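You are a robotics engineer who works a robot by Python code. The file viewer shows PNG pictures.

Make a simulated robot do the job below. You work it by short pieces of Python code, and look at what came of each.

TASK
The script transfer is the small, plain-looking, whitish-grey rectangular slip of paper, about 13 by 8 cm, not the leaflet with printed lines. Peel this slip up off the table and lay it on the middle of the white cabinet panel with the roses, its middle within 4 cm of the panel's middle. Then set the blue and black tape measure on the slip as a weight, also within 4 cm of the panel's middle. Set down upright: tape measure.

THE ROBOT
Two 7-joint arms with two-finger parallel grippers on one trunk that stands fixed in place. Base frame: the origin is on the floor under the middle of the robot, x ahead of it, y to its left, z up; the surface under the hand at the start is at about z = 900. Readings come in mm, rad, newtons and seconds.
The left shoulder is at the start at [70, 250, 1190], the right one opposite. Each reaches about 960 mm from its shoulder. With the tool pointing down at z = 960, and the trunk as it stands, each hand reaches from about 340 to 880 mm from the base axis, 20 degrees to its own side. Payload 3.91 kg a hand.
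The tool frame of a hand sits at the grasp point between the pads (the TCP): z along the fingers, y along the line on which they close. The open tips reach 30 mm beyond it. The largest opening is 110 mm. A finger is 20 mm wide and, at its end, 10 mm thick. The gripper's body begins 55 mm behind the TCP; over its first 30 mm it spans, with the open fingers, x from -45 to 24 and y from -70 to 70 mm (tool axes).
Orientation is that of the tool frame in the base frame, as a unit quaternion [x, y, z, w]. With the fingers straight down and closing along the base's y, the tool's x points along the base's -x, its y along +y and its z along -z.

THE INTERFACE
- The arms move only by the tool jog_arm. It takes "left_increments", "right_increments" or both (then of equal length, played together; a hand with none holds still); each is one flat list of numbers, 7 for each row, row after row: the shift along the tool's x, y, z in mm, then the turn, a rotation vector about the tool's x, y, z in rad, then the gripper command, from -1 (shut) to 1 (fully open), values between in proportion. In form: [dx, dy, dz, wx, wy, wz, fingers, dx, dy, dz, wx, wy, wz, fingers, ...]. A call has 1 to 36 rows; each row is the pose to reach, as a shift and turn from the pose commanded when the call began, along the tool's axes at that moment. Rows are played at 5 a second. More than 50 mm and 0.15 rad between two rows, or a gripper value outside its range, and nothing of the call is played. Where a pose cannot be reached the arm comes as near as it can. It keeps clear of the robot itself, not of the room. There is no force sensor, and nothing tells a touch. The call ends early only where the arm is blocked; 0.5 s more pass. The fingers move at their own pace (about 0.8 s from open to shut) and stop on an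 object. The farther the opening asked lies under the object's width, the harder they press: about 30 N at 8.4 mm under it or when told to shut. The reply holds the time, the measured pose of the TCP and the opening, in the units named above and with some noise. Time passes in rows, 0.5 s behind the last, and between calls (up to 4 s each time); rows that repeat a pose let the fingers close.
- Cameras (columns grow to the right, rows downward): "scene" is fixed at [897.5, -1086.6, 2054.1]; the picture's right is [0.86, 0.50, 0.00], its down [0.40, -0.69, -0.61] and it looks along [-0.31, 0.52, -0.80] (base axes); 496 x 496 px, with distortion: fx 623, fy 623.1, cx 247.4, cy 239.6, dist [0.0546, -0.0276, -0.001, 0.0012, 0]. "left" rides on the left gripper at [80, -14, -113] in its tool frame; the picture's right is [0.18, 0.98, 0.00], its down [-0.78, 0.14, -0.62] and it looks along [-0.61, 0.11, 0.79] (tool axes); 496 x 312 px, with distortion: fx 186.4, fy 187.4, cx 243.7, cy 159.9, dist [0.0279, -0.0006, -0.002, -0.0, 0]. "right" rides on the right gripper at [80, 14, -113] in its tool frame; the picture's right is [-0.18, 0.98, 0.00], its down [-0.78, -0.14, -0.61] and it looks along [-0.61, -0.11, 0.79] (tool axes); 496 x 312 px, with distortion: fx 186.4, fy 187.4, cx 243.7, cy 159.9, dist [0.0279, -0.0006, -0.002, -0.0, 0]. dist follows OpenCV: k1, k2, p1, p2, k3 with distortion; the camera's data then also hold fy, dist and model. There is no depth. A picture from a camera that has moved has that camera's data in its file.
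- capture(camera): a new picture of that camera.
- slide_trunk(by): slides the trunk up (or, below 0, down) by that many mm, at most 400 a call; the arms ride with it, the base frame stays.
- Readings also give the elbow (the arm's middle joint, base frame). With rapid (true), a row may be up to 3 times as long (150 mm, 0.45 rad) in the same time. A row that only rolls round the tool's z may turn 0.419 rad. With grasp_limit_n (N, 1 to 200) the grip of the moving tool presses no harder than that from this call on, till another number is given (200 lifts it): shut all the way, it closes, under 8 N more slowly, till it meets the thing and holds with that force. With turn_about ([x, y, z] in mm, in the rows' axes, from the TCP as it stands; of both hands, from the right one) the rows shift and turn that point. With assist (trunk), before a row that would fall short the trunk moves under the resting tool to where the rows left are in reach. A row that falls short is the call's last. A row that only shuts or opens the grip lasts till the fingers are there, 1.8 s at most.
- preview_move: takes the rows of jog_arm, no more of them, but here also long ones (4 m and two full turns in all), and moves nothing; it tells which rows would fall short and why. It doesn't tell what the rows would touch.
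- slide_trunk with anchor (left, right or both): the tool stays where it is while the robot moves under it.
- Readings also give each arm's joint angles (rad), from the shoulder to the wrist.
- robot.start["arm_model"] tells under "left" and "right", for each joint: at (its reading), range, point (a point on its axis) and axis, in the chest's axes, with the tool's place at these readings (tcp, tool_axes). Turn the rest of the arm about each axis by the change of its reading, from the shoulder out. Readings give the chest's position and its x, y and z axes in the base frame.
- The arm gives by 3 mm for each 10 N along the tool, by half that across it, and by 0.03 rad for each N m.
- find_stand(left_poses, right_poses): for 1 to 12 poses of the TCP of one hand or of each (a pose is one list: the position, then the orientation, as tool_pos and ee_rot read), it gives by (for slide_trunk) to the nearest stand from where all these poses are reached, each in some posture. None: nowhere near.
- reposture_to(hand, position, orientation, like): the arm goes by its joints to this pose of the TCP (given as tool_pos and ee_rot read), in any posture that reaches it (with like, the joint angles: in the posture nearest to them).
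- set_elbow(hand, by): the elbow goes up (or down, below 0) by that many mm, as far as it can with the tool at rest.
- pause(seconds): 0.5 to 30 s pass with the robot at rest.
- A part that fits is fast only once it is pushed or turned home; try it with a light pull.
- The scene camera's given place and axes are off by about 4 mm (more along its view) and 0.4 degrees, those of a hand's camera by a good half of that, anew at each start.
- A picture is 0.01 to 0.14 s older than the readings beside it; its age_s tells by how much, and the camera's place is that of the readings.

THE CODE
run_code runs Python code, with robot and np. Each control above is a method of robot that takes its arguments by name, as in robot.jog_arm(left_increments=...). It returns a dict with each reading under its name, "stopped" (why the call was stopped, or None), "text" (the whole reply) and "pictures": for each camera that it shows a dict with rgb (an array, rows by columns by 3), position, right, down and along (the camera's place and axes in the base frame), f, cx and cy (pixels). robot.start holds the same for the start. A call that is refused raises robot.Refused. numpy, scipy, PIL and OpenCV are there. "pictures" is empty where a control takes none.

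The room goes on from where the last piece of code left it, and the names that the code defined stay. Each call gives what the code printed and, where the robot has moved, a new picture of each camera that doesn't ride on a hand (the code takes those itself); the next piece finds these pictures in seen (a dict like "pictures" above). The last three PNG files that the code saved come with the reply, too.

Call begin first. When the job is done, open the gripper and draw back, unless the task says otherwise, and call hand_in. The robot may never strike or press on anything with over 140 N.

Request:
begin()

```text
The code runs in /workdir/runs/start0.
time: 0.0
left_tool_pos: [575.1, -64.2, 1204.2]
left_ee_rot: [-0.001, 1.0, 0.0, -0.001]
left_grip_width: 109.9
left_joint angles: [1.67, 0.061, -1.145, 1.358, 1.578, -2.012, 1.319]
left_elbow: [464.3, 255.8, 1238.4]
right_tool_pos: [447.8, -530.0, 1191.6]
right_ee_rot: [0.001, 1.0, 0.0, 0.0]
right_grip_width: 109.9
right_joint angles: [0.0, 1.929, 0.223, 1.824, 1.972, -1.682, 0.319]
right_elbow: [89.9, -620.8, 1334.8]
trunk travel left (down, up): [-625.0, 315.0]
chest position: [3.7, -2.6, 1189.7]
chest axes: [[1.0, -0.0002, -0.0034], [0.0002, 1.0, 0.0021], [0.0034, -0.0021, 1.0]]
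at 0 s; pictures: scene
```

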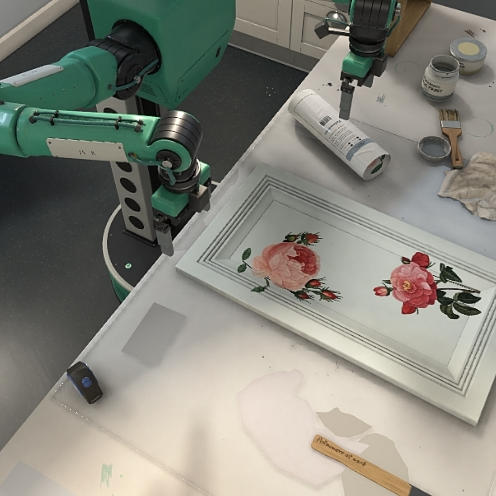

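```python
from PIL import Image
import cv2
print(robot.start.keys())
for k,v in robot.start.items():
    if k not in('pictures','text'): print(k,v)
def save(p,name,s=2):
    im=Image.fromarray(p['rgb']); im=im.resize((im.width*s,im.height*s),Image.LANCZOS); im.save(name)
sc=robot.start['pictures']['scene']
print({k:v for k,v in sc.items() if k!='rgb'})
save(sc,'scene.png',3)
r=robot.capture(camera='right'); save(r['pictures']['right'],'r.png',3)
print({k:v for k,v in r['pictures']['right'].items() if k!='rgb'})
l=robot.capture(camera='left'); save(l['pictures']['left'],'l.png',3)
```

```text
dict_keys(['stopped', 'text', 'time', 'left_tool_pos', 'left_ee_rot', 'left_grip_width', 'left_joint angles', 'left_elbow', 'right_tool_pos', 'right_ee_rot', 'right_grip_width', 'right_joint angles', 'right_elbow', 'trunk travel left (down, up)', 'chest position', 'chest axes', 'pictures', 'arm_model'])
stopped None
time 0.0
left_tool_pos [575.1, -64.2, 1204.2]
left_ee_rot [-0.001, 1.0, 0.0, -0.001]
left_grip_width 109.9
left_joint angles [1.67, 0.061, -1.145, 1.358, 1.578, -2.012, 1.319]
left_elbow [464.3, 255.8, 1238.4]
right_tool_pos [447.8, -530.0, 1191.6]
right_ee_rot [0.001, 1.0, 0.0, 0.0]
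right_grip_width 109.9
right_joint angles [0.0, 1.929, 0.223, 1.824, 1.972, -1.682, 0.319]
right_elbow [89.9, -620.8, 1334.8]
trunk travel left (down, up) [-625.0, 315.0]
chest position [3.7, -2.6, 1189.7]
chest axes [[1.0, -0.0002, -0.0034], [0.0002, 1.0, 0.0021], [0.0034, -0.0021, 1.0]]
arm_model {'left': {'at': [1.66976, 0.06178, -1.14494, 1.35804, 1.57848, -2.01184, 1.32034], 'range': [[-1.15192, 2.96706], [-0.40143, 2.56563], [-2.56563, 2.56563], [0.03491, 2.51327], [-2.86234, 2.86234], [-2.00713, 2.00713], [-3.00197, 3.00197]], 'point': [[65.9, 176.9, 0.2], [65.9, 252.5, 0.0], [185.1, 259.9, 12.3], [463.3, 259.1, 49.2], [509.1, 160.6, 100.4], [565.2, -59.4, 208.7], [565.5, -59.6, 153.7]], 'axis': [[0.0, -1.0, 0.0021], [-0.1022, 0.0021, 0.9948], [-0.9929, -0.062, -0.1019], [0.1185, -0.4141, -0.9025], [-0.2231, 0.8745, -0.4306], [-0.9684, -0.2492, -0.0044], [-0.0052, 0.0029, 1.0]], 'slides': [False, False, False, False, False, False, False], 'tcp': [566.2, -60.0, 18.7], 'tool_axes': [[-1.0, -0.0013, -0.0052], [-0.0013, 1.0, -0.0029], [0.0052, -0.0029, -1.0]]}, 'right': {'at': [0.00017, 1.92859, 0.2234, 1.82422, 1.97275, -1.68215, 0.3187], 'range': [[-1.15192, 2.96706], [-0.40143, 2.56563], [-2.56563, 2.56563], [0.03491, 2.51327], [-2.86234, 2.86234], [-2.00713, 2.00713], [-3.00197, 3.00197]], 'point': [[65.9, -171.9, 0.9], [65.9, -247.5, 1.1], [65.8, -359.8, 43.3], [84.9, -620.4, 146.1], [201.5, -601.4, 167.7], [438.9, -523.3, 196.9], [439.2, -523.6, 141.9]], 'axis': [[0.0, -1.0, 0.0021], [-1.0, 0.0, -0.0036], [-0.0013, -0.936, 0.3521], [-0.2248, 0.3433, 0.9119], [0.9436, 0.3101, 0.1159], [0.3116, -0.9502, 0.0056], [0.0063, -0.0038, -1.0]], 'slides': [False, False, False, False, False, False, False], 'tcp': [440.1, -524.1, 6.9], 'tool_axes': [[-1.0, 0.0018, -0.0063],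 [0.0018, 1.0, -0.0038], [0.0063, -0.0038, -1.0]]}}
{'position': array([  897.5, -1086.6,  2054.1]), 'right': array([0.8635, 0.5044, 0.    ]), 'down': array([ 0.4012, -0.6868, -0.6061]), 'along': array([-0.3057,  0.5233, -0.7954]), 'f': 623.0, 'cx': 247.4, 'cy': 239.6, 'fy': 623.1, 'dist': array([ 0.0546, -0.0276, -0.001 ,  0.0012,  0.    ]), 'model': 'radial', 'age_s': 0.027}
{'position': array([ 366.7, -513.8, 1304.5]), 'right': array([0.1811, 0.9834, 0.0022]), 'down': array([ 0.776 , -0.1442,  0.614 ]), 'along': array([ 0.6042, -0.1095, -0.7893]), 'f': 186.4, 'cx': 243.7, 'cy': 159.9, 'fy': 187.4, 'dist': array([ 0.0279, -0.0006, -0.002 , -0.    ,  0.    ]), 'model': 'radial', 'age_s': 0.027}
at 0 s; pictures: scene.png, r.png, l.png
```

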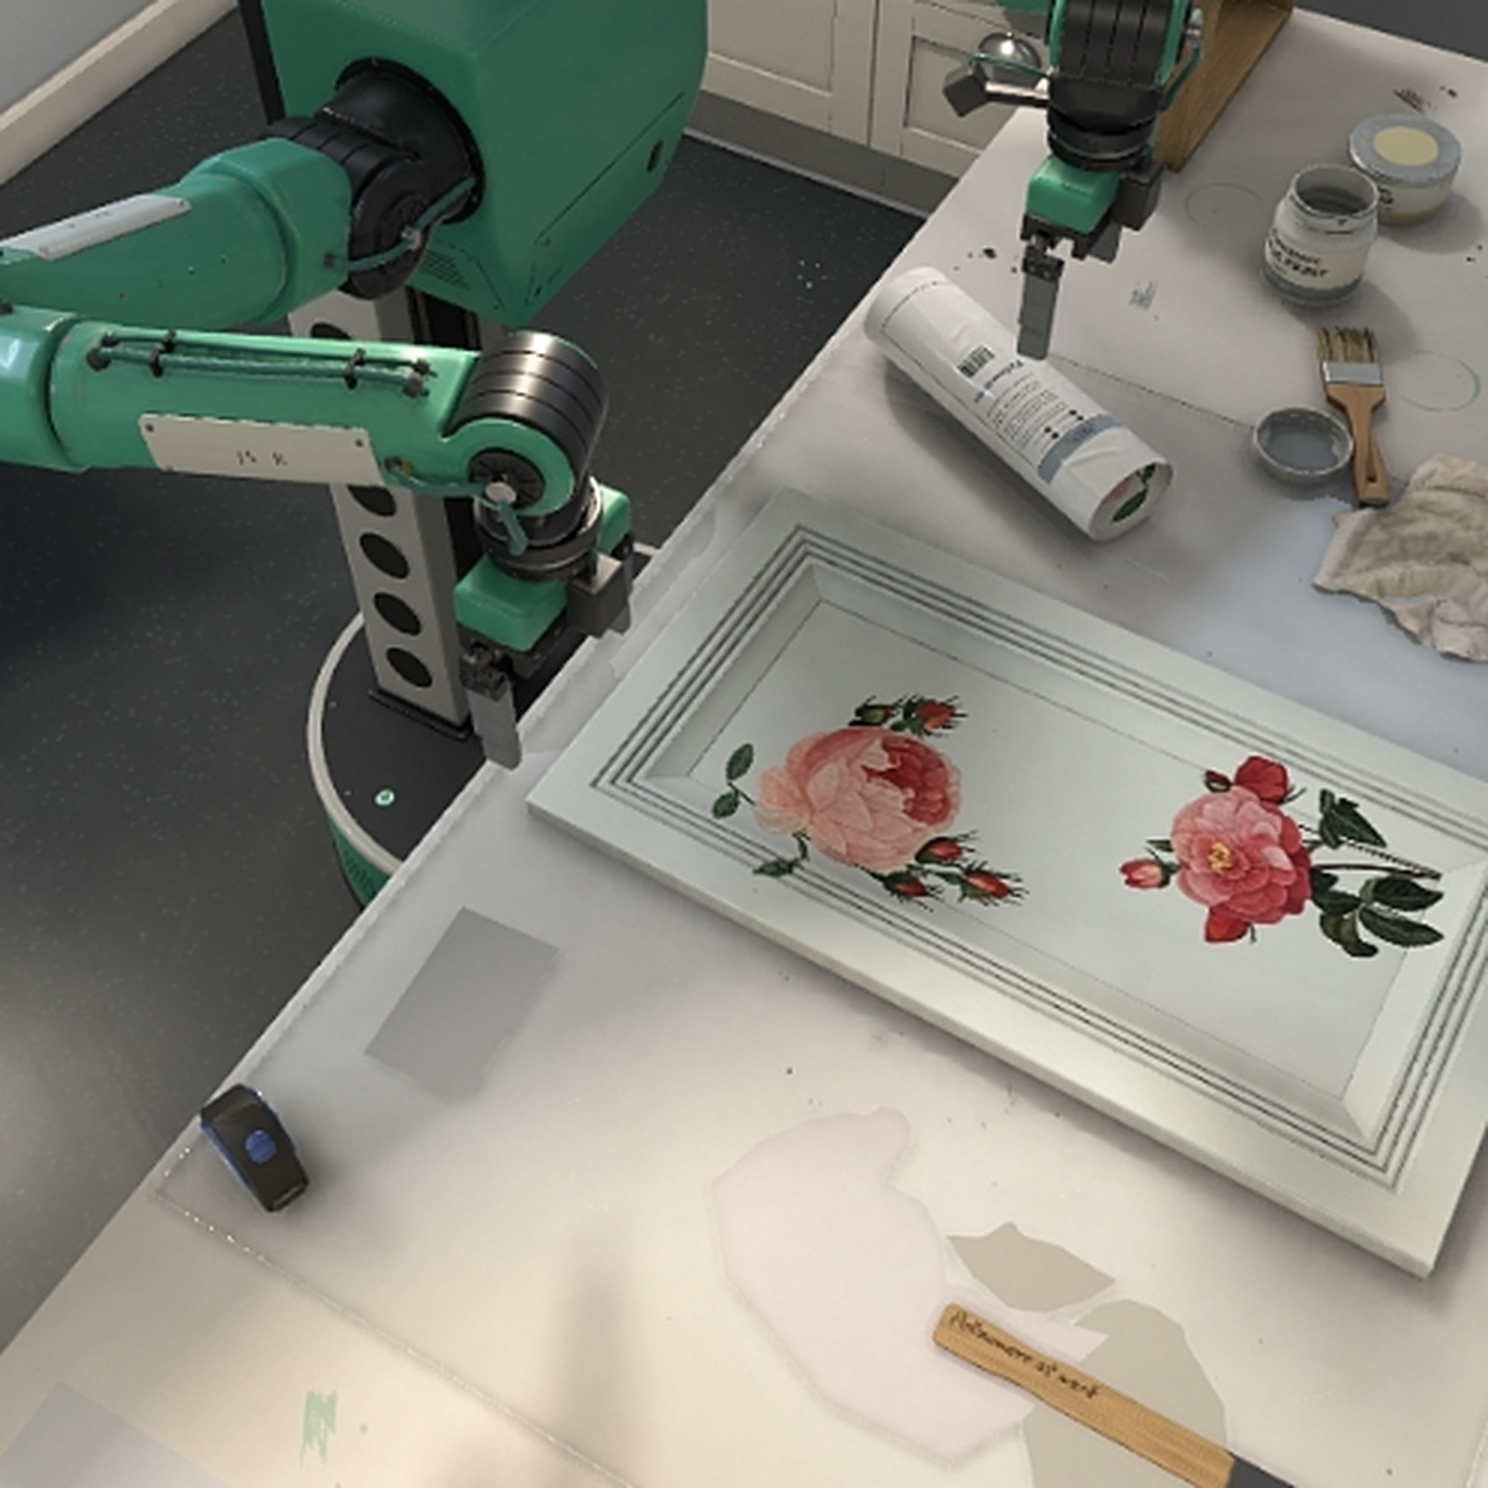

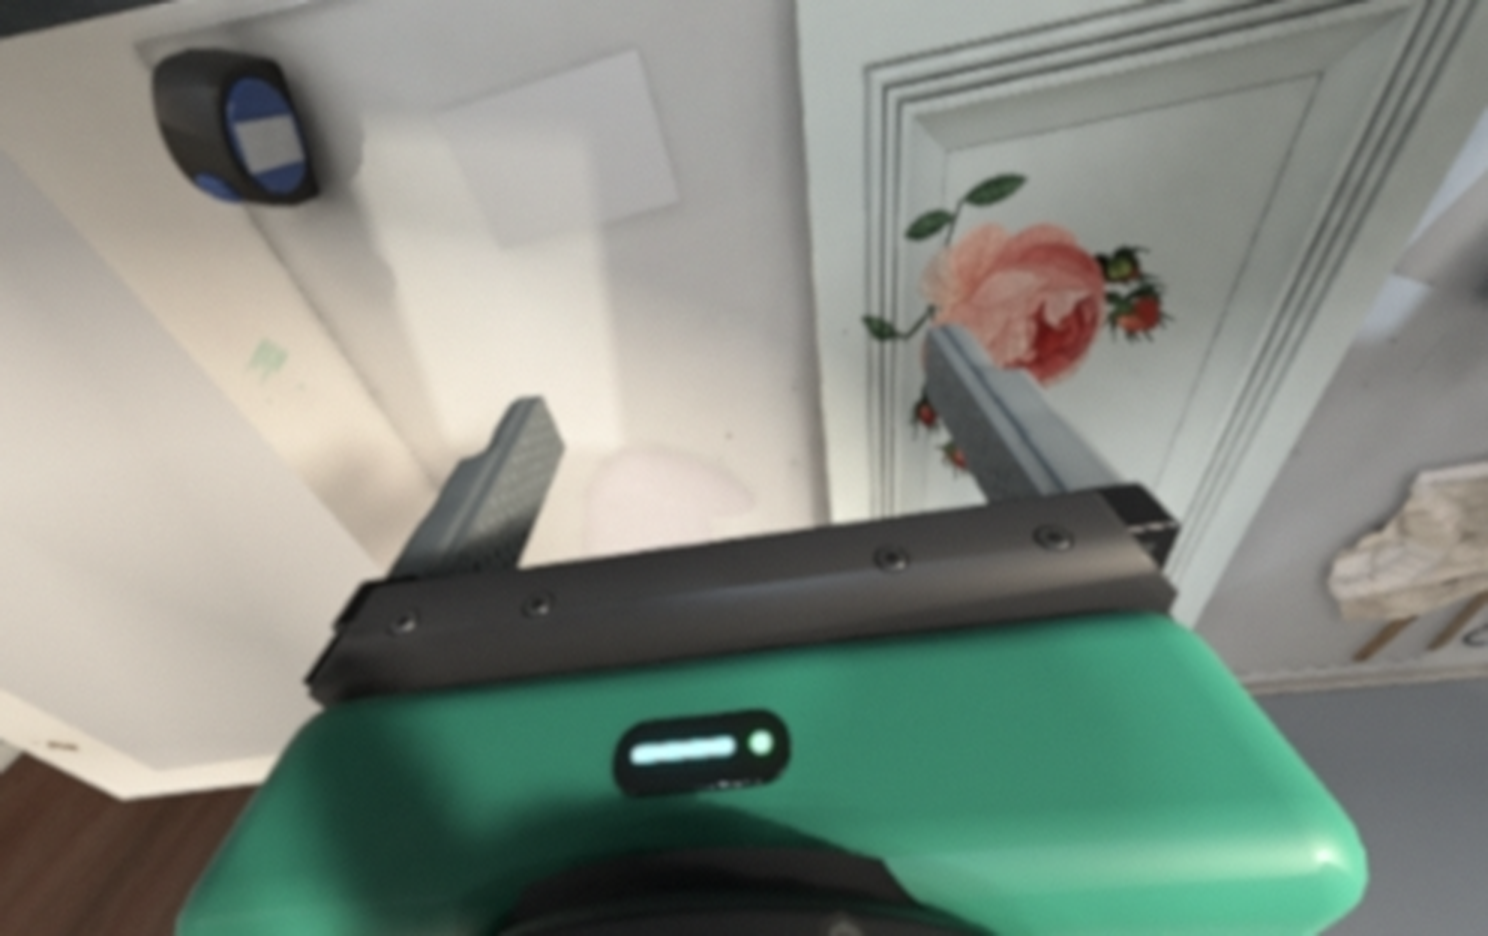

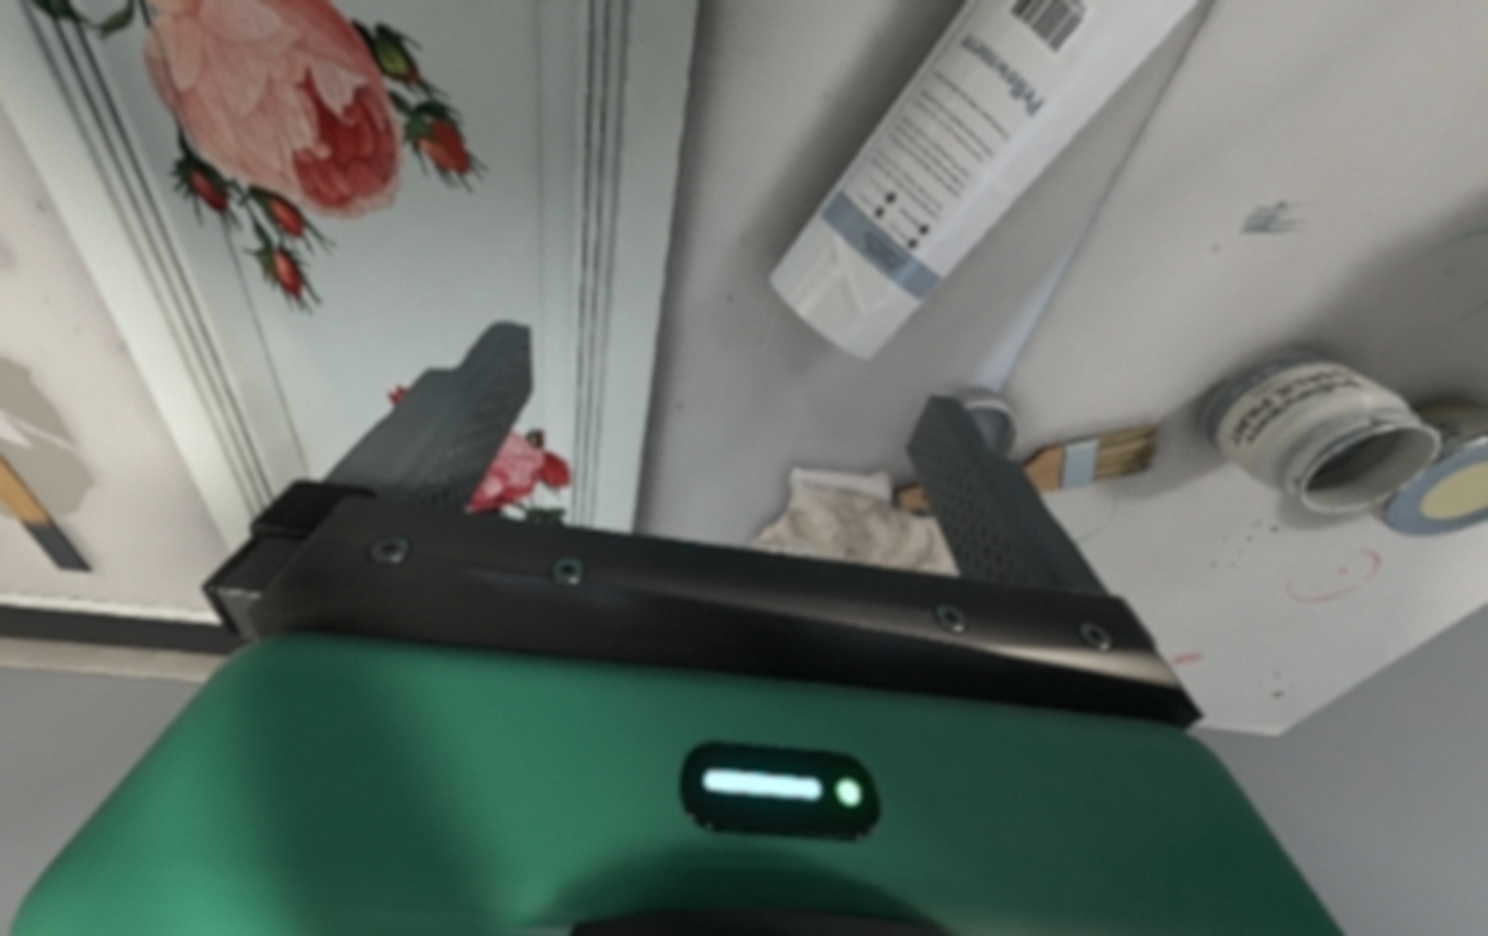

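```python
from scipy.spatial.transform import Rotation as Rot
def K(p): return np.array([[p['f'],0,p['cx']],[0,p.get('fy',p['f']),p['cy']],[0,0,1.]])
def ray(p,u,v,s=1):
    uu=(u+0.5)/s-0.5; vv=(v+0.5)/s-0.5
    n=cv2.undistortPoints(np.array([[[uu,vv]]],float),K(p),np.array(p['dist'],float))[0,0]
    d=n[0]*np.array(p['right'])+n[1]*np.array(p['down'])+np.array(p['along'])
    return np.array(p['position'],float),d/np.linalg.norm(d)
def onz(p,u,v,z,s=1):
    o,d=ray(p,u,v,s); return o+d*(z-o[2])/d[2]
def proj(p,X,s=1):
    X=np.atleast_2d(np.array(X,float))-np.array(p['position'])
    C=np.stack([X@np.array(p['right']),X@np.array(p['down']),X@np.array(p['along'])],1)
    uv,_=cv2.projectPoints(C,np.zeros(3),np.zeros(3),K(p),np.array(p['dist'],float))
    return (uv[:,0]+0.5)*s-0.5
def tri(rays):
    A=np.zeros((3,3));b=np.zeros(3)
    for o,d in rays:
        M=np.eye(3)-np.outer(d,d);A+=M;b+=M@o
    X=np.linalg.solve(A,b)
    return X,[round(float(np.linalg.norm(np.cross(X-o,d))),1) for o,d in rays]
np.set_printoptions(precision=1,suppress=True)
R0=r['pictures']['right'];L0=l['pictures']['left']
for a,b in [((464,907),(637,48)),((558,949),(679,199)),((364,1053),(435,117)),((470,1108),(505,249)),((820,600),(1323,71)),((690,775),(947,151)),((790,1071),(729,436))]:
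    print(tri([ray(sc,*a,3),ray(R0,*b,3)]), onz(sc,*a,900,3), onz(R0,*b,900,3))
for a in [(527,800),(783,487),(1432,1266),(820,600),(690,775),(1340,1097)]:
    print(a,onz(sc,*a,918,3))
for a in [(0,1355),(370,895),(700,490),(1010,120),(60,1385),(270,1208),(308,1185),(205,1120)]:
    print(a,onz(sc,*a,900,3))
```

```text
(array([ 361.9, -569.4,  888.9]), [1.5, 1.5]) [ 365.7 -575.2  900. ] [ 363.2 -567.   900. ]
(array([ 441.6, -564.6,  891.2]), [2.1, 2.1]) [ 443.6 -570.1  900. ] [ 441.5 -562.1  900. ]
(array([ 372.1, -700.7,  891. ]), [1.6, 1.6]) [ 374.7 -704.4  900. ] [ 373.3 -695.7  900. ]
(array([ 454.1, -695.2,  881.8]), [0.2, 0.2]) [ 460.7 -701.4  900. ] [ 450.5 -687.2  900. ]
(array([ 447.9, -192.2,  906. ]), [1.7, 1.7]) [ 446.1 -189.7  900. ] [ 449.3 -185.1  900. ]
(array([ 446. , -392.3,  900.2]), [0.9, 0.9]) [ 445.6 -393.2  900. ] [ 446.5 -391.4  900. ]
(array([ 631.4, -565.6,  893.3]), [1.4, 1.4]) [ 632.3 -569.9  900. ] [ 628.1 -563.7  900. ]
(527, 800) [ 360.4 -484.2  918. ]
(783, 487) [ 365.4 -109.2  918. ]
(1432, 1266) [1043.8 -491.6  918. ]
(820, 600) [ 453.1 -203.6  918. ]
(690, 775) [ 452.7 -404.   918. ]
(1340, 1097) [ 957.3 -410.8  918. ]
(0, 1355) [ 307.7 -978.3  900. ]
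(370, 895) [ 301.2 -601.1  900. ]
(700, 490) [ 297.4 -132.6  900. ]
(1010, 120) [301.3 471.8 900. ]
(60, 1385) [ 352.  -973.7  900. ]
(270, 1208) [ 390.  -822.9  900. ]
(308, 1185) [ 401.3 -798.3  900. ]
(205, 1120) [ 313.7 -796.5  900. ]
at 0 s; pictures: none, as the robot has not moved
```

```python
S={'last':robot.start}
CMD={h:[np.array(robot.start[h+'_tool_pos'],float),Rot.from_quat(robot.start[h+'_ee_rot'])] for h in('left','right')}
GR={'left':1.0,'right':1.0}
DOWN=Rot.from_quat([0,1,0,0])
def ori(yaw=0,pitch=0,roll=0):
    # base-frame turns of the straight-down tool: roll about x, pitch about y, then yaw about z (deg)
    return Rot.from_euler('z',yaw,degrees=True)*Rot.from_euler('y',pitch,degrees=True)*Rot.from_euler('x',roll,degrees=True)*DOWN
def g(w): return float(np.clip(w/55-1,-1,1))
def rows_for(h,wps,step=30,astep=0.1):
    p0,R0_=CMD[h]; rows=[]; p,R,gr=p0,R0_,GR[h]; poses=[]
    for wp in wps:
        q=np.array(wp[0],float) if wp[0] is not None else p
        Q=wp[1] if len(wp)>1 and wp[1] is not None else R
        g2=wp[2] if len(wp)>2 and wp[2] is not None else gr
        rv=(R.inv()*Q).as_rotvec()
        n=max(1,int(np.ceil(np.linalg.norm(q-p)/step-1e-6)),int(np.ceil(np.linalg.norm(rv)/astep-1e-6)))
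        if len(wp)>3: n=max(n,wp[3])
        for i in range(1,n+1):
            t=i/n; poses.append((p+(q-p)*t,R*Rot.from_rotvec(rv*t),gr+(g2-gr)*t))
        p,R,gr=q,Q,g2
    return poses
def flat(h,poses):
    p0,R0_=CMD[h]; out=[]
    for p,R,gr in poses:
        out+=list(R0_.inv().apply(p-p0))+list((R0_.inv()*R).as_rotvec())+[gr]
    return [float(x) for x in out]
def report(h,res):
    p=np.array(res[h+'_tool_pos']);R=Rot.from_quat(res[h+'_ee_rot'])
    print(h,'t',res['time'],'pos',p,'err',p-CMD[h][0],'rot err(deg)',np.degrees((R*CMD[h][1].inv()).as_rotvec()),'w',res[h+'_grip_width'],'stopped',res['stopped'])
def move(h,wps,step=30,astep=0.1,quiet=False,**kw):
    poses=rows_for(h,wps,step,astep)
    while poses:
        ch,poses=poses[:36],poses[36:]
        res=robot.jog_arm(**{h+'_increments':flat(h,ch)},**kw); S['last']=res
        CMD[h]=[ch[-1][0],ch[-1][1]]; GR[h]=ch[-1][2]
        if res['stopped']:
            print(res['text']); report(h,res)
            CMD[h]=[np.array(res[h+'_tool_pos'],float),Rot.from_quat(res[h+'_ee_rot'])]
            return res
    if not quiet: report(h,res)
    return res
def prev(h,wps):
    poses=rows_for(h,wps,1e4,10)
    res=robot.preview_move(**{h+'_increments':flat(h,poses)}); print(res['text'])
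PIC={}
def snap(cam,name,s=3):
    res=robot.capture(camera=cam); p=res['pictures'][cam]; PIC[name]=p; save(p,name+'.png',s); return p
prev('right',[((400,-640,1100),ori(0,15))])
res=move('right',[((400,-640,1100),ori(0,15))])
print(res['text'])
snap('right','r1')
```

```text
every row is in reach
right t 2.4 pos [ 401.  -637.8 1100.6] err [1.  2.2 0.6] rot err(deg) [ 0.2 -0.2 -0. ] w 109.9 stopped None
time: 2.4
left_tool_pos: [574.8, -64.2, 1204.3]
left_ee_rot: [-0.001, 1.0, 0.0, -0.001]
left_grip_width: 109.9
left_joint angles: [1.67, 0.061, -1.145, 1.358, 1.58, -2.012, 1.319]
left_elbow: [464.3, 255.8, 1238.4]
right_tool_pos: [401.0, -637.8, 1100.6]
right_ee_rot: [0.0, 0.992, 0.002, -0.129]
right_grip_width: 109.9
right_joint angles: [0.115, 1.89, -0.18, 1.67, 1.895, -1.74, 0.04]
right_elbow: [76.7, -629.9, 1314.2]
right joints allow a turn about the tool's z of: [3.316, -2.967]
trunk travel left (down, up): [-625.0, 315.0]
chest position: [3.5, -2.8, 1189.8]
chest axes: [[1.0, 0.0, -0.0033], [0.0, 1.0, 0.0022], [0.0033, -0.0022, 1.0]]
at 2 s; pictures: scene, r1.png
```

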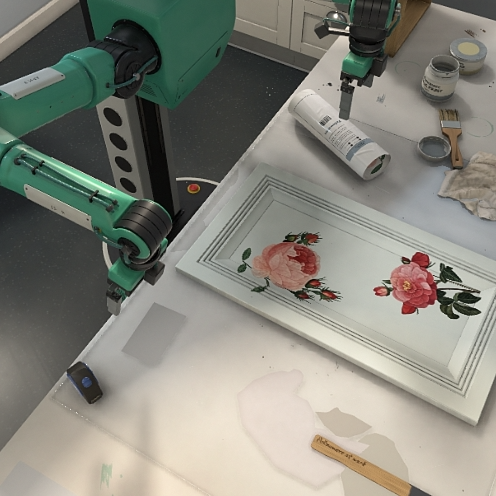

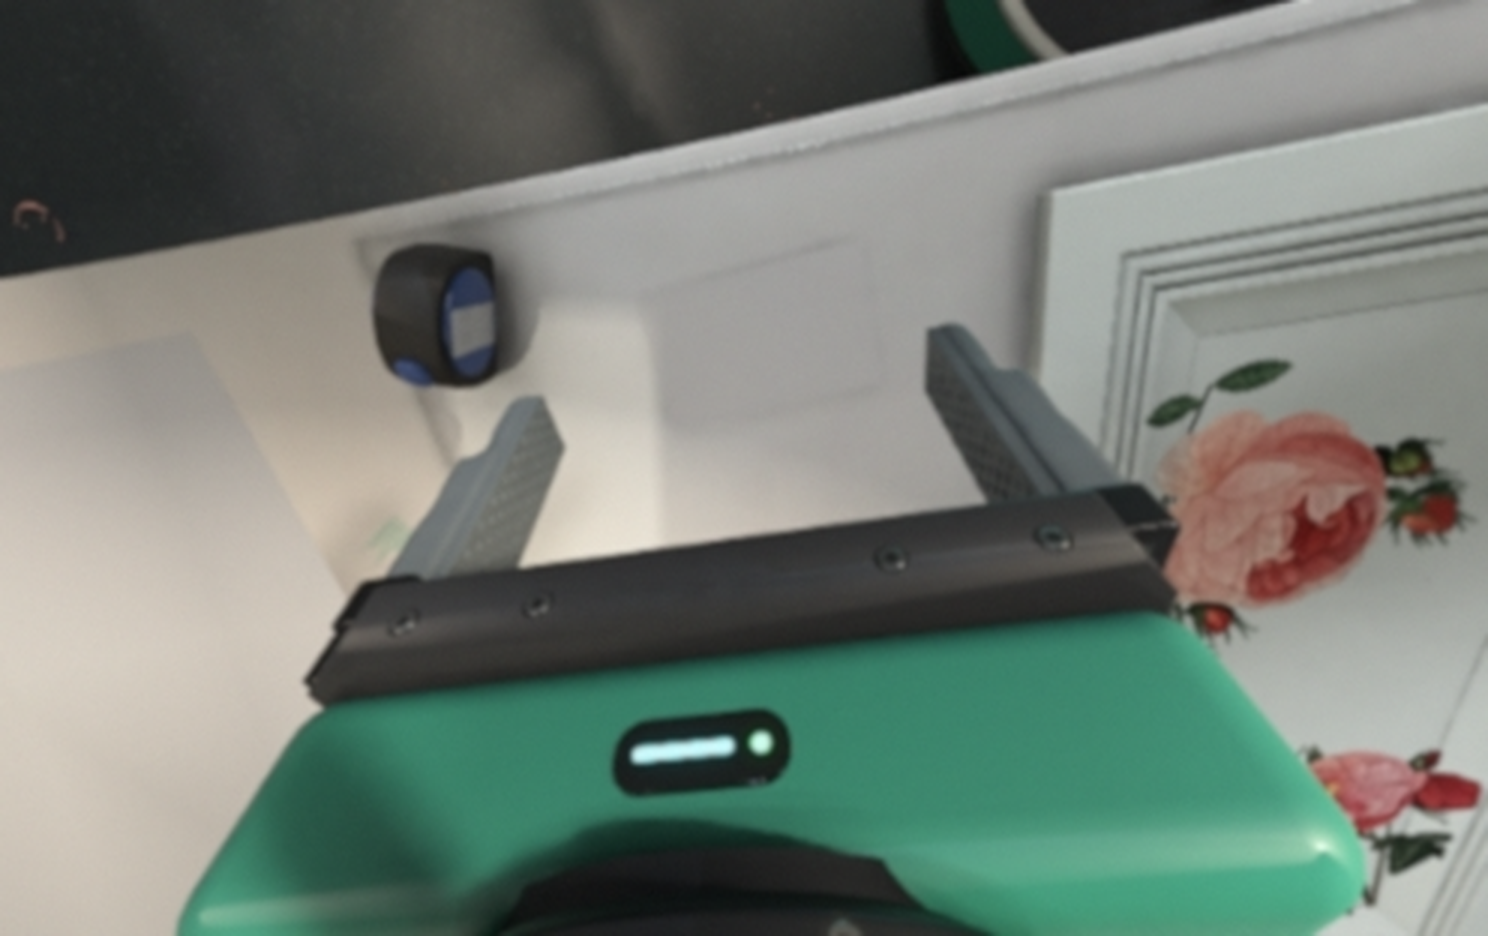

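```python
res=move('right',[((410,-630,1000),ori(0,0))])
p=snap('right','r2')
def crop(p,box,name,s=6,norm=True):
    a=p['rgb'][box[1]:box[3],box[0]:box[2]].astype(float)
    if norm:
        lo,hi=np.percentile(a,1),np.percentile(a,99.5); a=np.clip((a-lo)/(hi-lo)*255,0,255)
    im=Image.fromarray(a.astype(np.uint8)); im=im.resize((im.width*s,im.height*s),Image.BICUBIC); im.save(name)
crop(p,(140,0,340,130),'c1.png',7)
crop(sc,(105,285,205,385),'c2.png',10)
```

```text
right t 3.8 pos [ 408.4 -628.5 1002.5] err [-1.6  1.5  2.5] rot err(deg) [ 0.1  0.2 -0.2] w 109.9 stopped None
at 4 s; pictures: scene, r2.png, c1.png, c2.png
```

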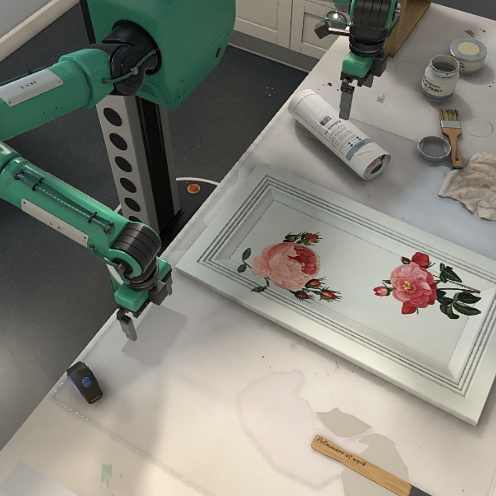

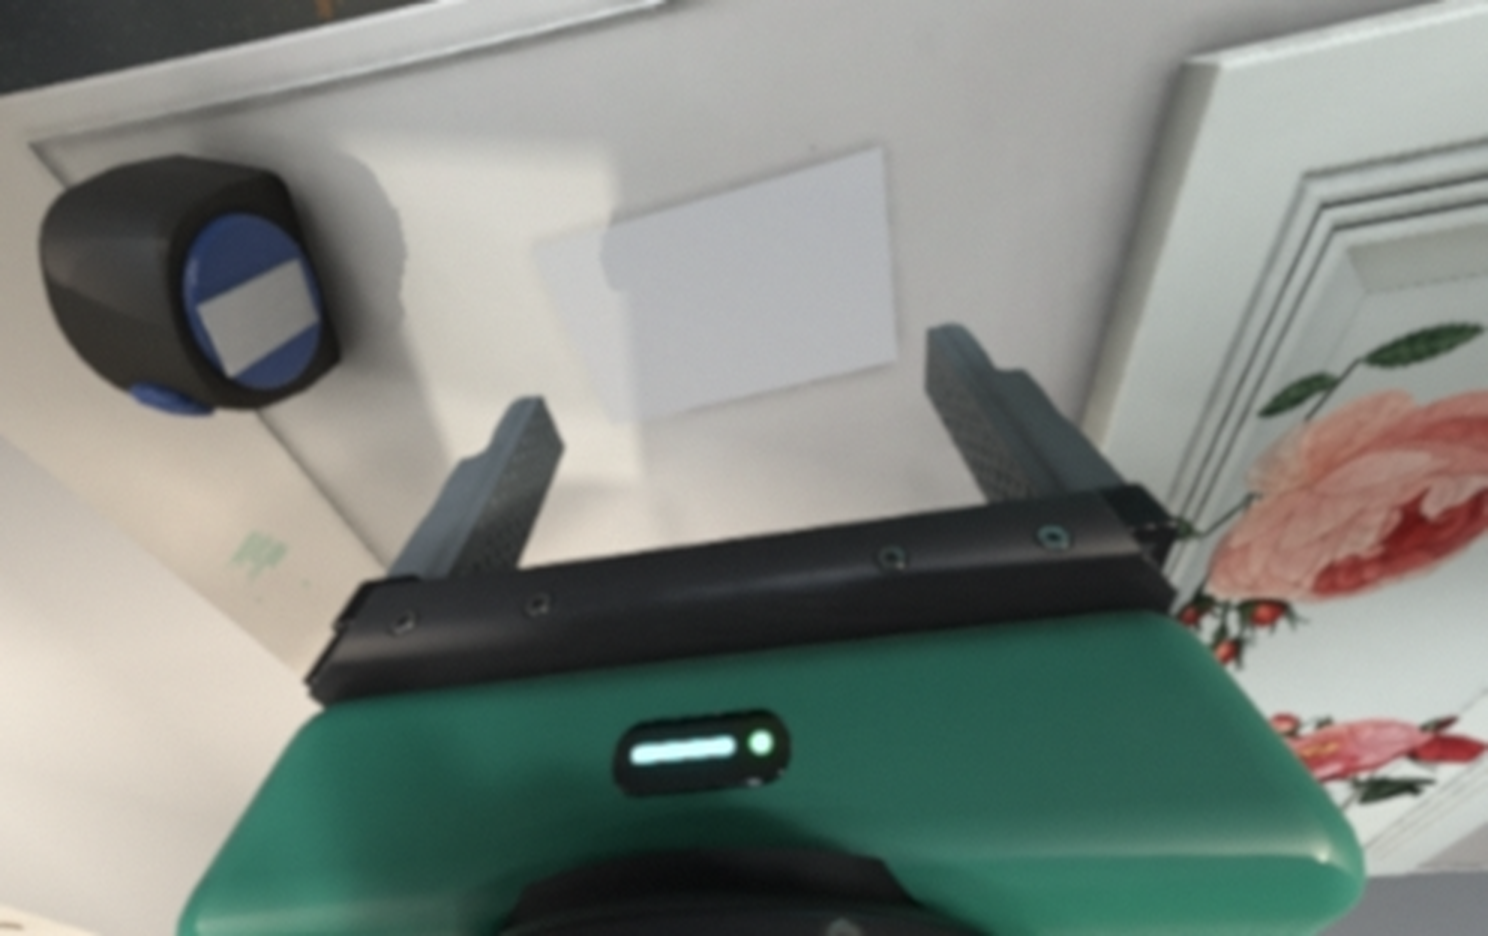

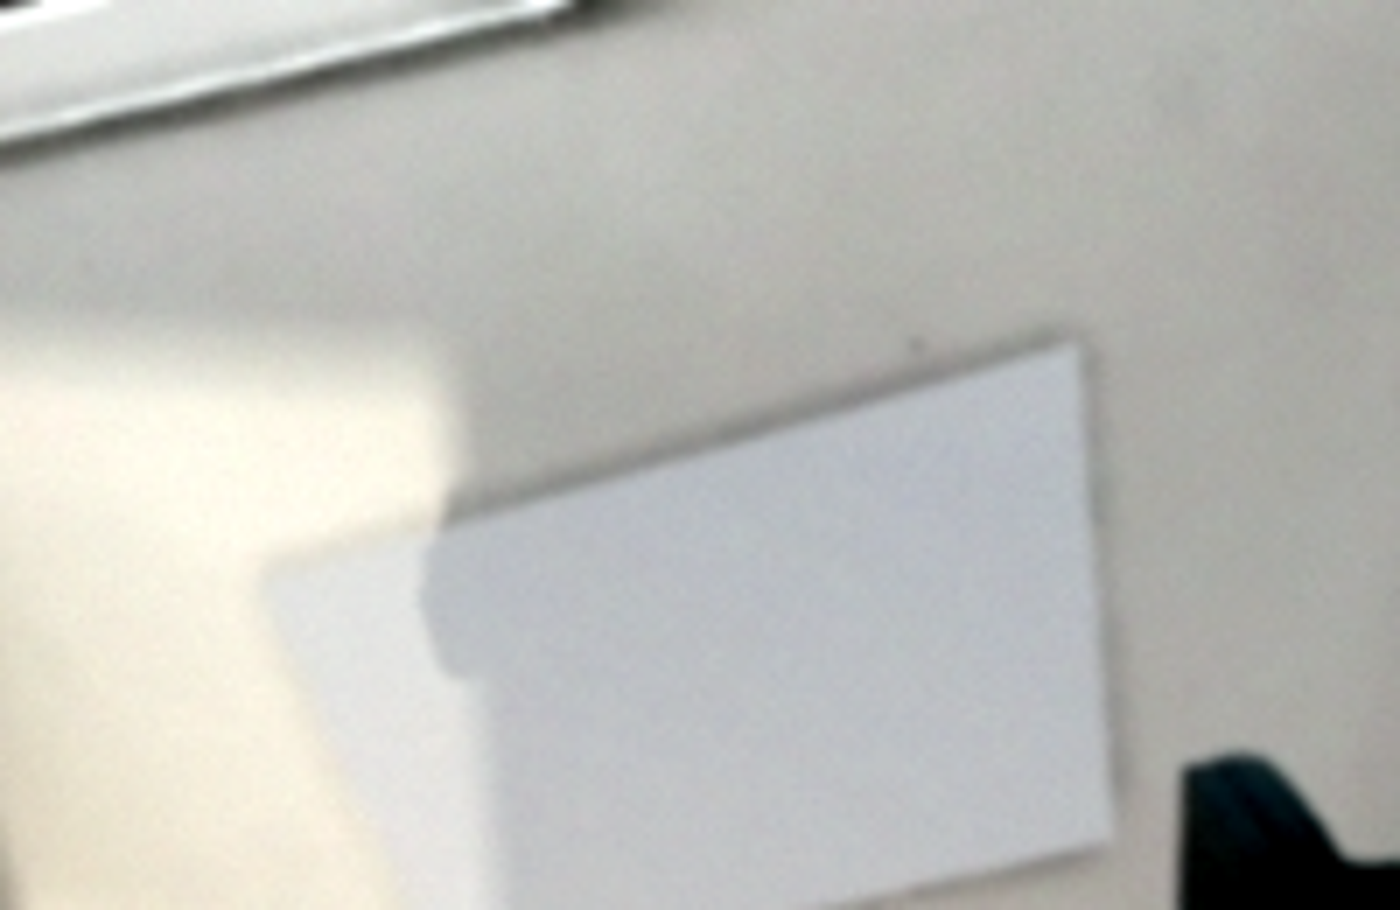

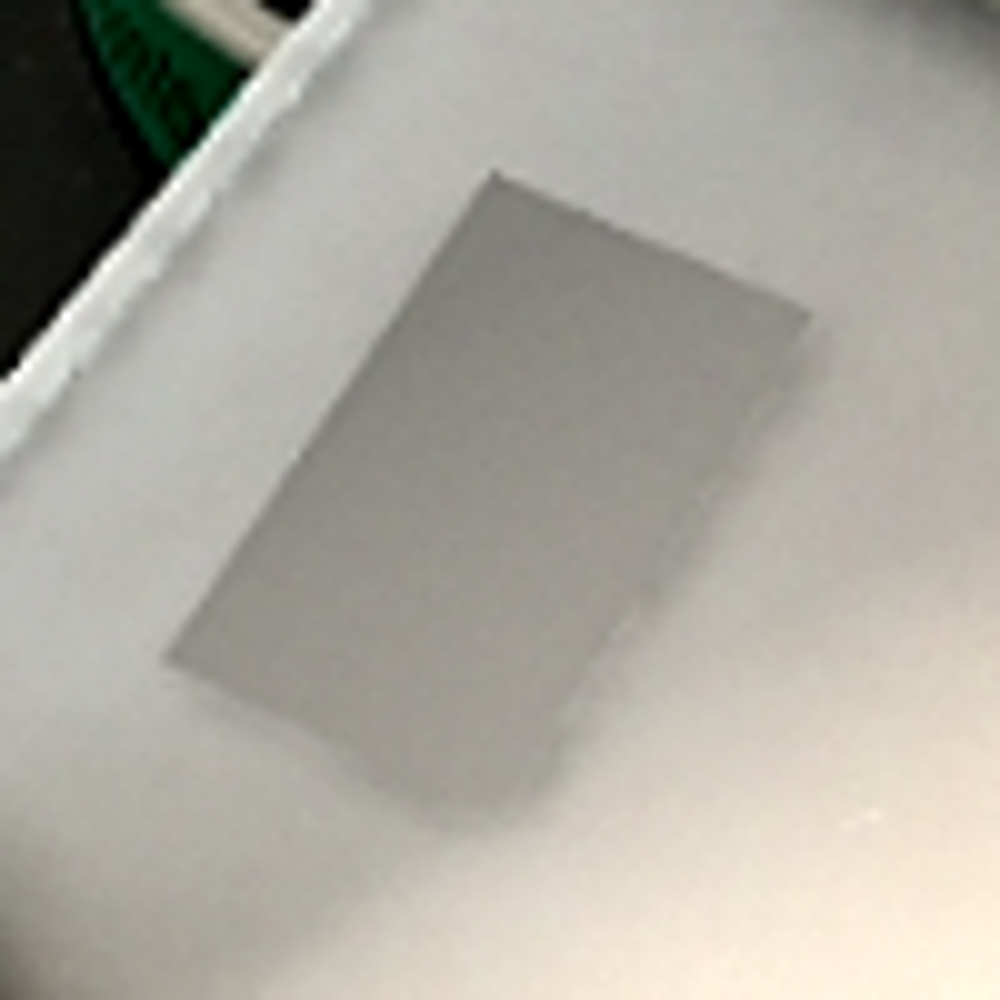

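```python
R1=PIC['r1'];R2=PIC['r2']
pts={'A':[(R0,637,48),(R1,858,237),(R2,882,147)],'B':[(R0,679,199),(R1,884,389),(R2,897,358)],'C':[(R0,435,117),(R2,531,243)],'D':[(R0,505,249),(R2,609,427)],
'sheetcorner':[(R0,135,47),(R1,355,241),(R2,29,146)],'green':[(R0,268,357),(R2,259,551)],'panelcorner':[(R1,1054,194),(R2,1222,66)],'groove':[(R0,866,68),(R1,1124,254),(R2,1306,174)],'bevel':[(R0,916,116),(R1,1168,303),(R2,1350,250)]}
for k,v in pts.items(): print(k,tri([ray(p,a,b,3) for p,a,b in v]))
print(robot.start['text'])
```

```text
A (array([ 363. , -568.2,  898.6]), [1.0, 2.7, 2.1])
B (array([ 443.3, -562.1,  898.8]), [1.6, 2.5, 0.9])
C (array([ 373. , -696.1,  896.8]), [1.0, 1.0])
D (array([ 450.6, -688.4,  901.4]), [1.6, 1.6])
sheetcorner (array([ 317.2, -844. ,  896.8]), [0.4, 1.1, 1.2])
green (array([ 495.5, -900.6,  896.9]), [1.1, 1.1])
panelcorner (array([ 359.1, -483.4,  925.7]), [0.5, 0.5])
groove (array([ 394. , -443.1,  916.2]), [0.7, 1.5, 0.9])
bevel (array([ 423.1, -414.8,  911.1]), [1.2, 2.1, 1.7])
time: 0.0
left_tool_pos: [575.1, -64.2, 1204.2]
left_ee_rot: [-0.001, 1.0, 0.0, -0.001]
left_grip_width: 109.9
left_joint angles: [1.67, 0.061, -1.145, 1.358, 1.578, -2.012, 1.319]
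left_elbow: [464.3, 255.8, 1238.4]
right_tool_pos: [447.8, -530.0, 1191.6]
right_ee_rot: [0.001, 1.0, 0.0, 0.0]
right_grip_width: 109.9
right_joint angles: [0.0, 1.929, 0.223, 1.824, 1.972, -1.682, 0.319]
right_elbow: [89.9, -620.8, 1334.8]
trunk travel left (down, up): [-625.0, 315.0]
chest position: [3.7, -2.6, 1189.7]
chest axes: [[1.0, -0.0002, -0.0034], [0.0002, 1.0, 0.0021], [0.0034, -0.0021, 1.0]]
at 4 s; pictures: none, as the robot has not moved
```

```python
Rs=ori(4.5)
res=move('right',[((407.5,-629,945),Rs,g(80))],step=15)
res=robot.pause(seconds=0.5); report('right',res)
p=snap('right','r3')
Rm=Rot.from_quat(res['right_ee_rot']);pm=np.array(res['right_tool_pos'])
print(proj(p,[pm+Rm.apply([a,b,30]) for a in(-10,10) for b in(-40,40)],3))
```

```text
right t 5.0 pos [ 404.9 -627.1  946.2] err [-2.6  1.9  1.2] rot err(deg) [0.2 0.1 0.1] w 79.8 stopped None
right t 5.5 pos [ 404.9 -627.1  946.4] err [-2.6  1.9  1.4] rot err(deg) [0.2 0.1 0.1] w 79.8 stopped None
[[608.6 450.2]
 [870.2 409.9]
 [586.7 393.6]
 [868.2 346.7]]
at 5 s; pictures: scene, r3.png
```

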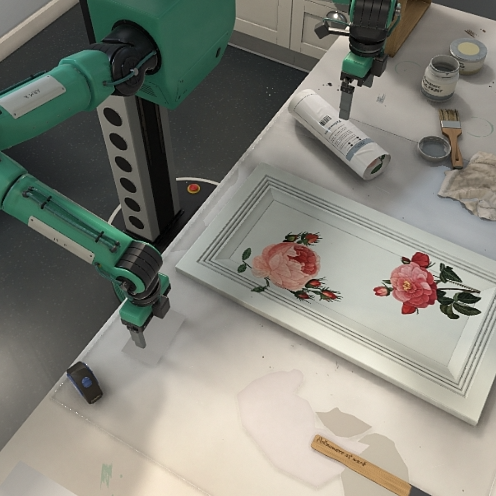

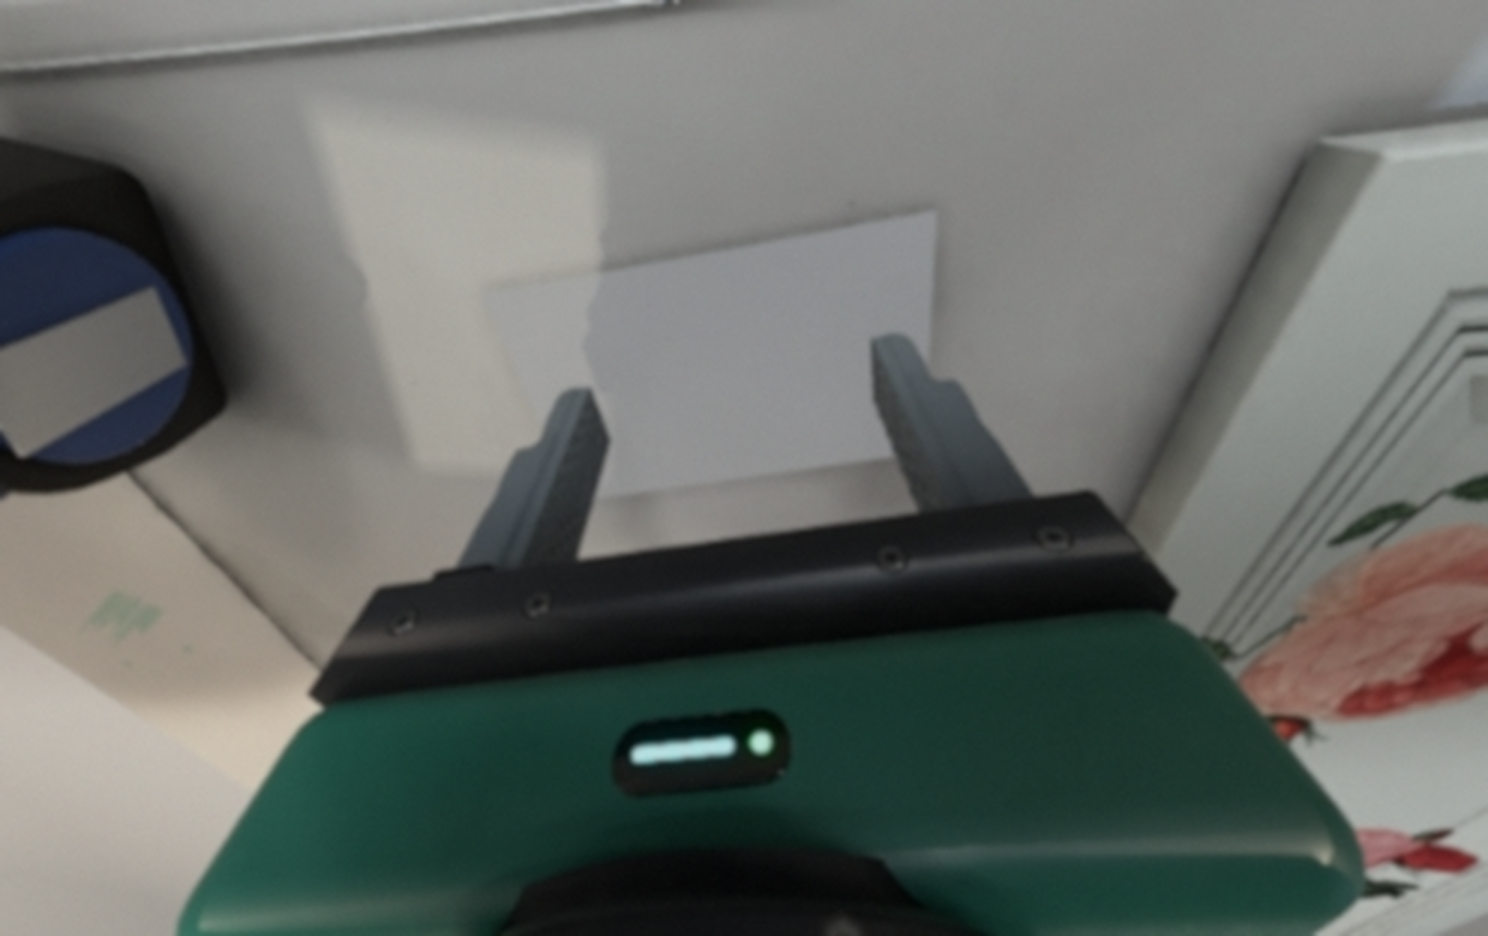

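```python
R3=PIC['r3']
for k,uv in dict(A=(936,210),C=(486,288),sheet=(126,612)).items(): print(k,onz(R3,*uv,898,3))
print(tri([ray(R0,637,48,3),ray(R2,882,147,3),ray(R3,936,210,3)]))
XY=np.array([409.5,-630.5])
move('right',[((*XY,936),Rs)],step=5)
def descend(h,xy,zs,lim=2.0):
    e0=None
    for z in zs:
        res=move(h,[((*xy,z),None)],quiet=True)
        p=np.array(res[h+'_tool_pos']);R=Rot.from_quat(res[h+'_ee_rot'])
        e=p[2]-z
        if e0 is None:e0=e
        print(z,p,round(e,1),np.round(np.degrees((R*CMD[h][1].inv()).as_rotvec()),2).tolist(),res[h+'_grip_width'],res['stopped'])
        if e-e0>lim or res['stopped']:break
descend('right',XY,np.arange(934,921,-1.0),1.5)
p=snap('right','r4')
```

```text
A [ 364.1 -568.2  898. ]
C [ 371.8 -693.5  898. ]
sheet [ 492.3 -895.4  898. ]
(array([ 364.1, -567.6,  898.1]), [1.0, 1.0, 0.6])
right t 6.2 pos [ 408.9 -627.8  935.3] err [-0.6  2.7 -0.7] rot err(deg) [0.2 0.2 0.1] w 79.8 stopped None
934.0 [ 407.8 -628.2  934.5] 0.5 [0.22, 0.24, 0.09] 79.8 None
933.0 [ 407.7 -628.6  934.1] 1.1 [0.22, 0.12, 0.09] 79.8 None
932.0 [ 409.  -629.5  933.2] 1.2 [0.22, 0.24, 0.09] 79.8 None
931.0 [ 408.1 -628.5  931.5] 0.5 [0.22, 0.12, 0.09] 79.8 None
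930.0 [ 408.6 -628.5  931.1] 1.1 [0.11, 0.12, 0.09] 79.8 None
929.0 [ 408.5 -628.7  931. ] 2.0 [0.0, -0.0, 0.09] 79.8 None
928.0 [ 408.5 -628.8  931. ] 3.0 [0.0, -0.0, 0.09] 79.8 None
at 10 s; pictures: scene, r4.png
```

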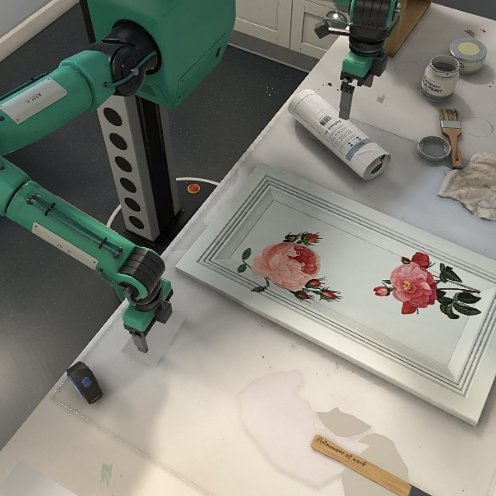

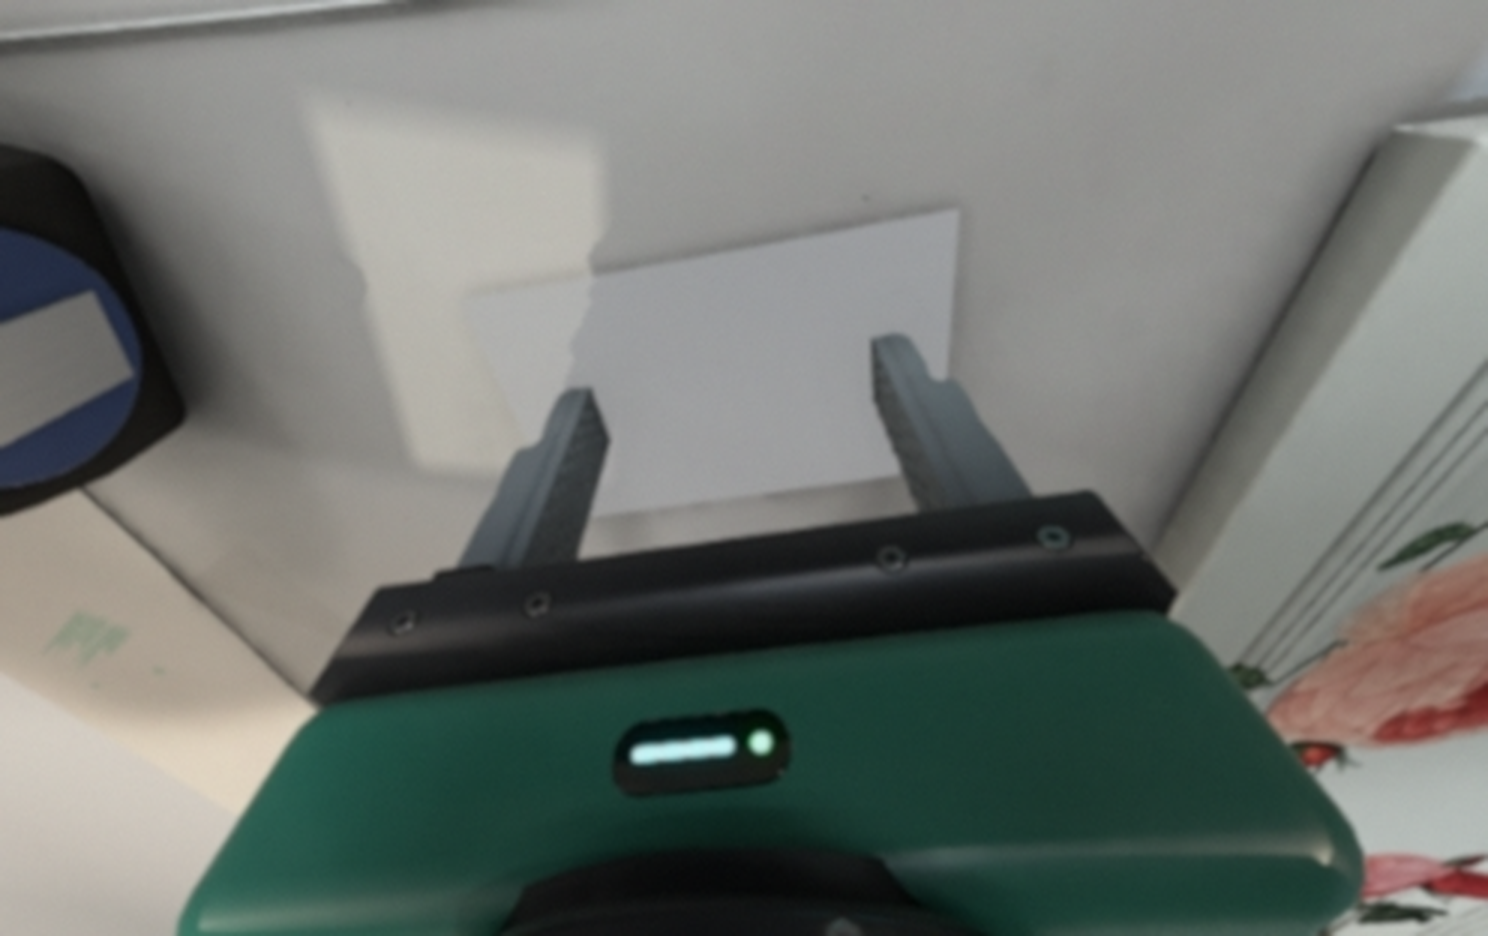

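```python
res=move('right',[(None,None,g(55),6)])
p=snap('right','r5')
crop(robot.capture(camera='scene')['pictures']['scene'],(105,285,205,385),'c2.png',8)
```

```text
right t 12.3 pos [ 408.5 -629.   931. ] err [-1.   1.5  3. ] rot err(deg) [ 0.  -0.1  0.1] w 54.8 stopped None
at 12 s; pictures: scene, r5.png, c2.png
```

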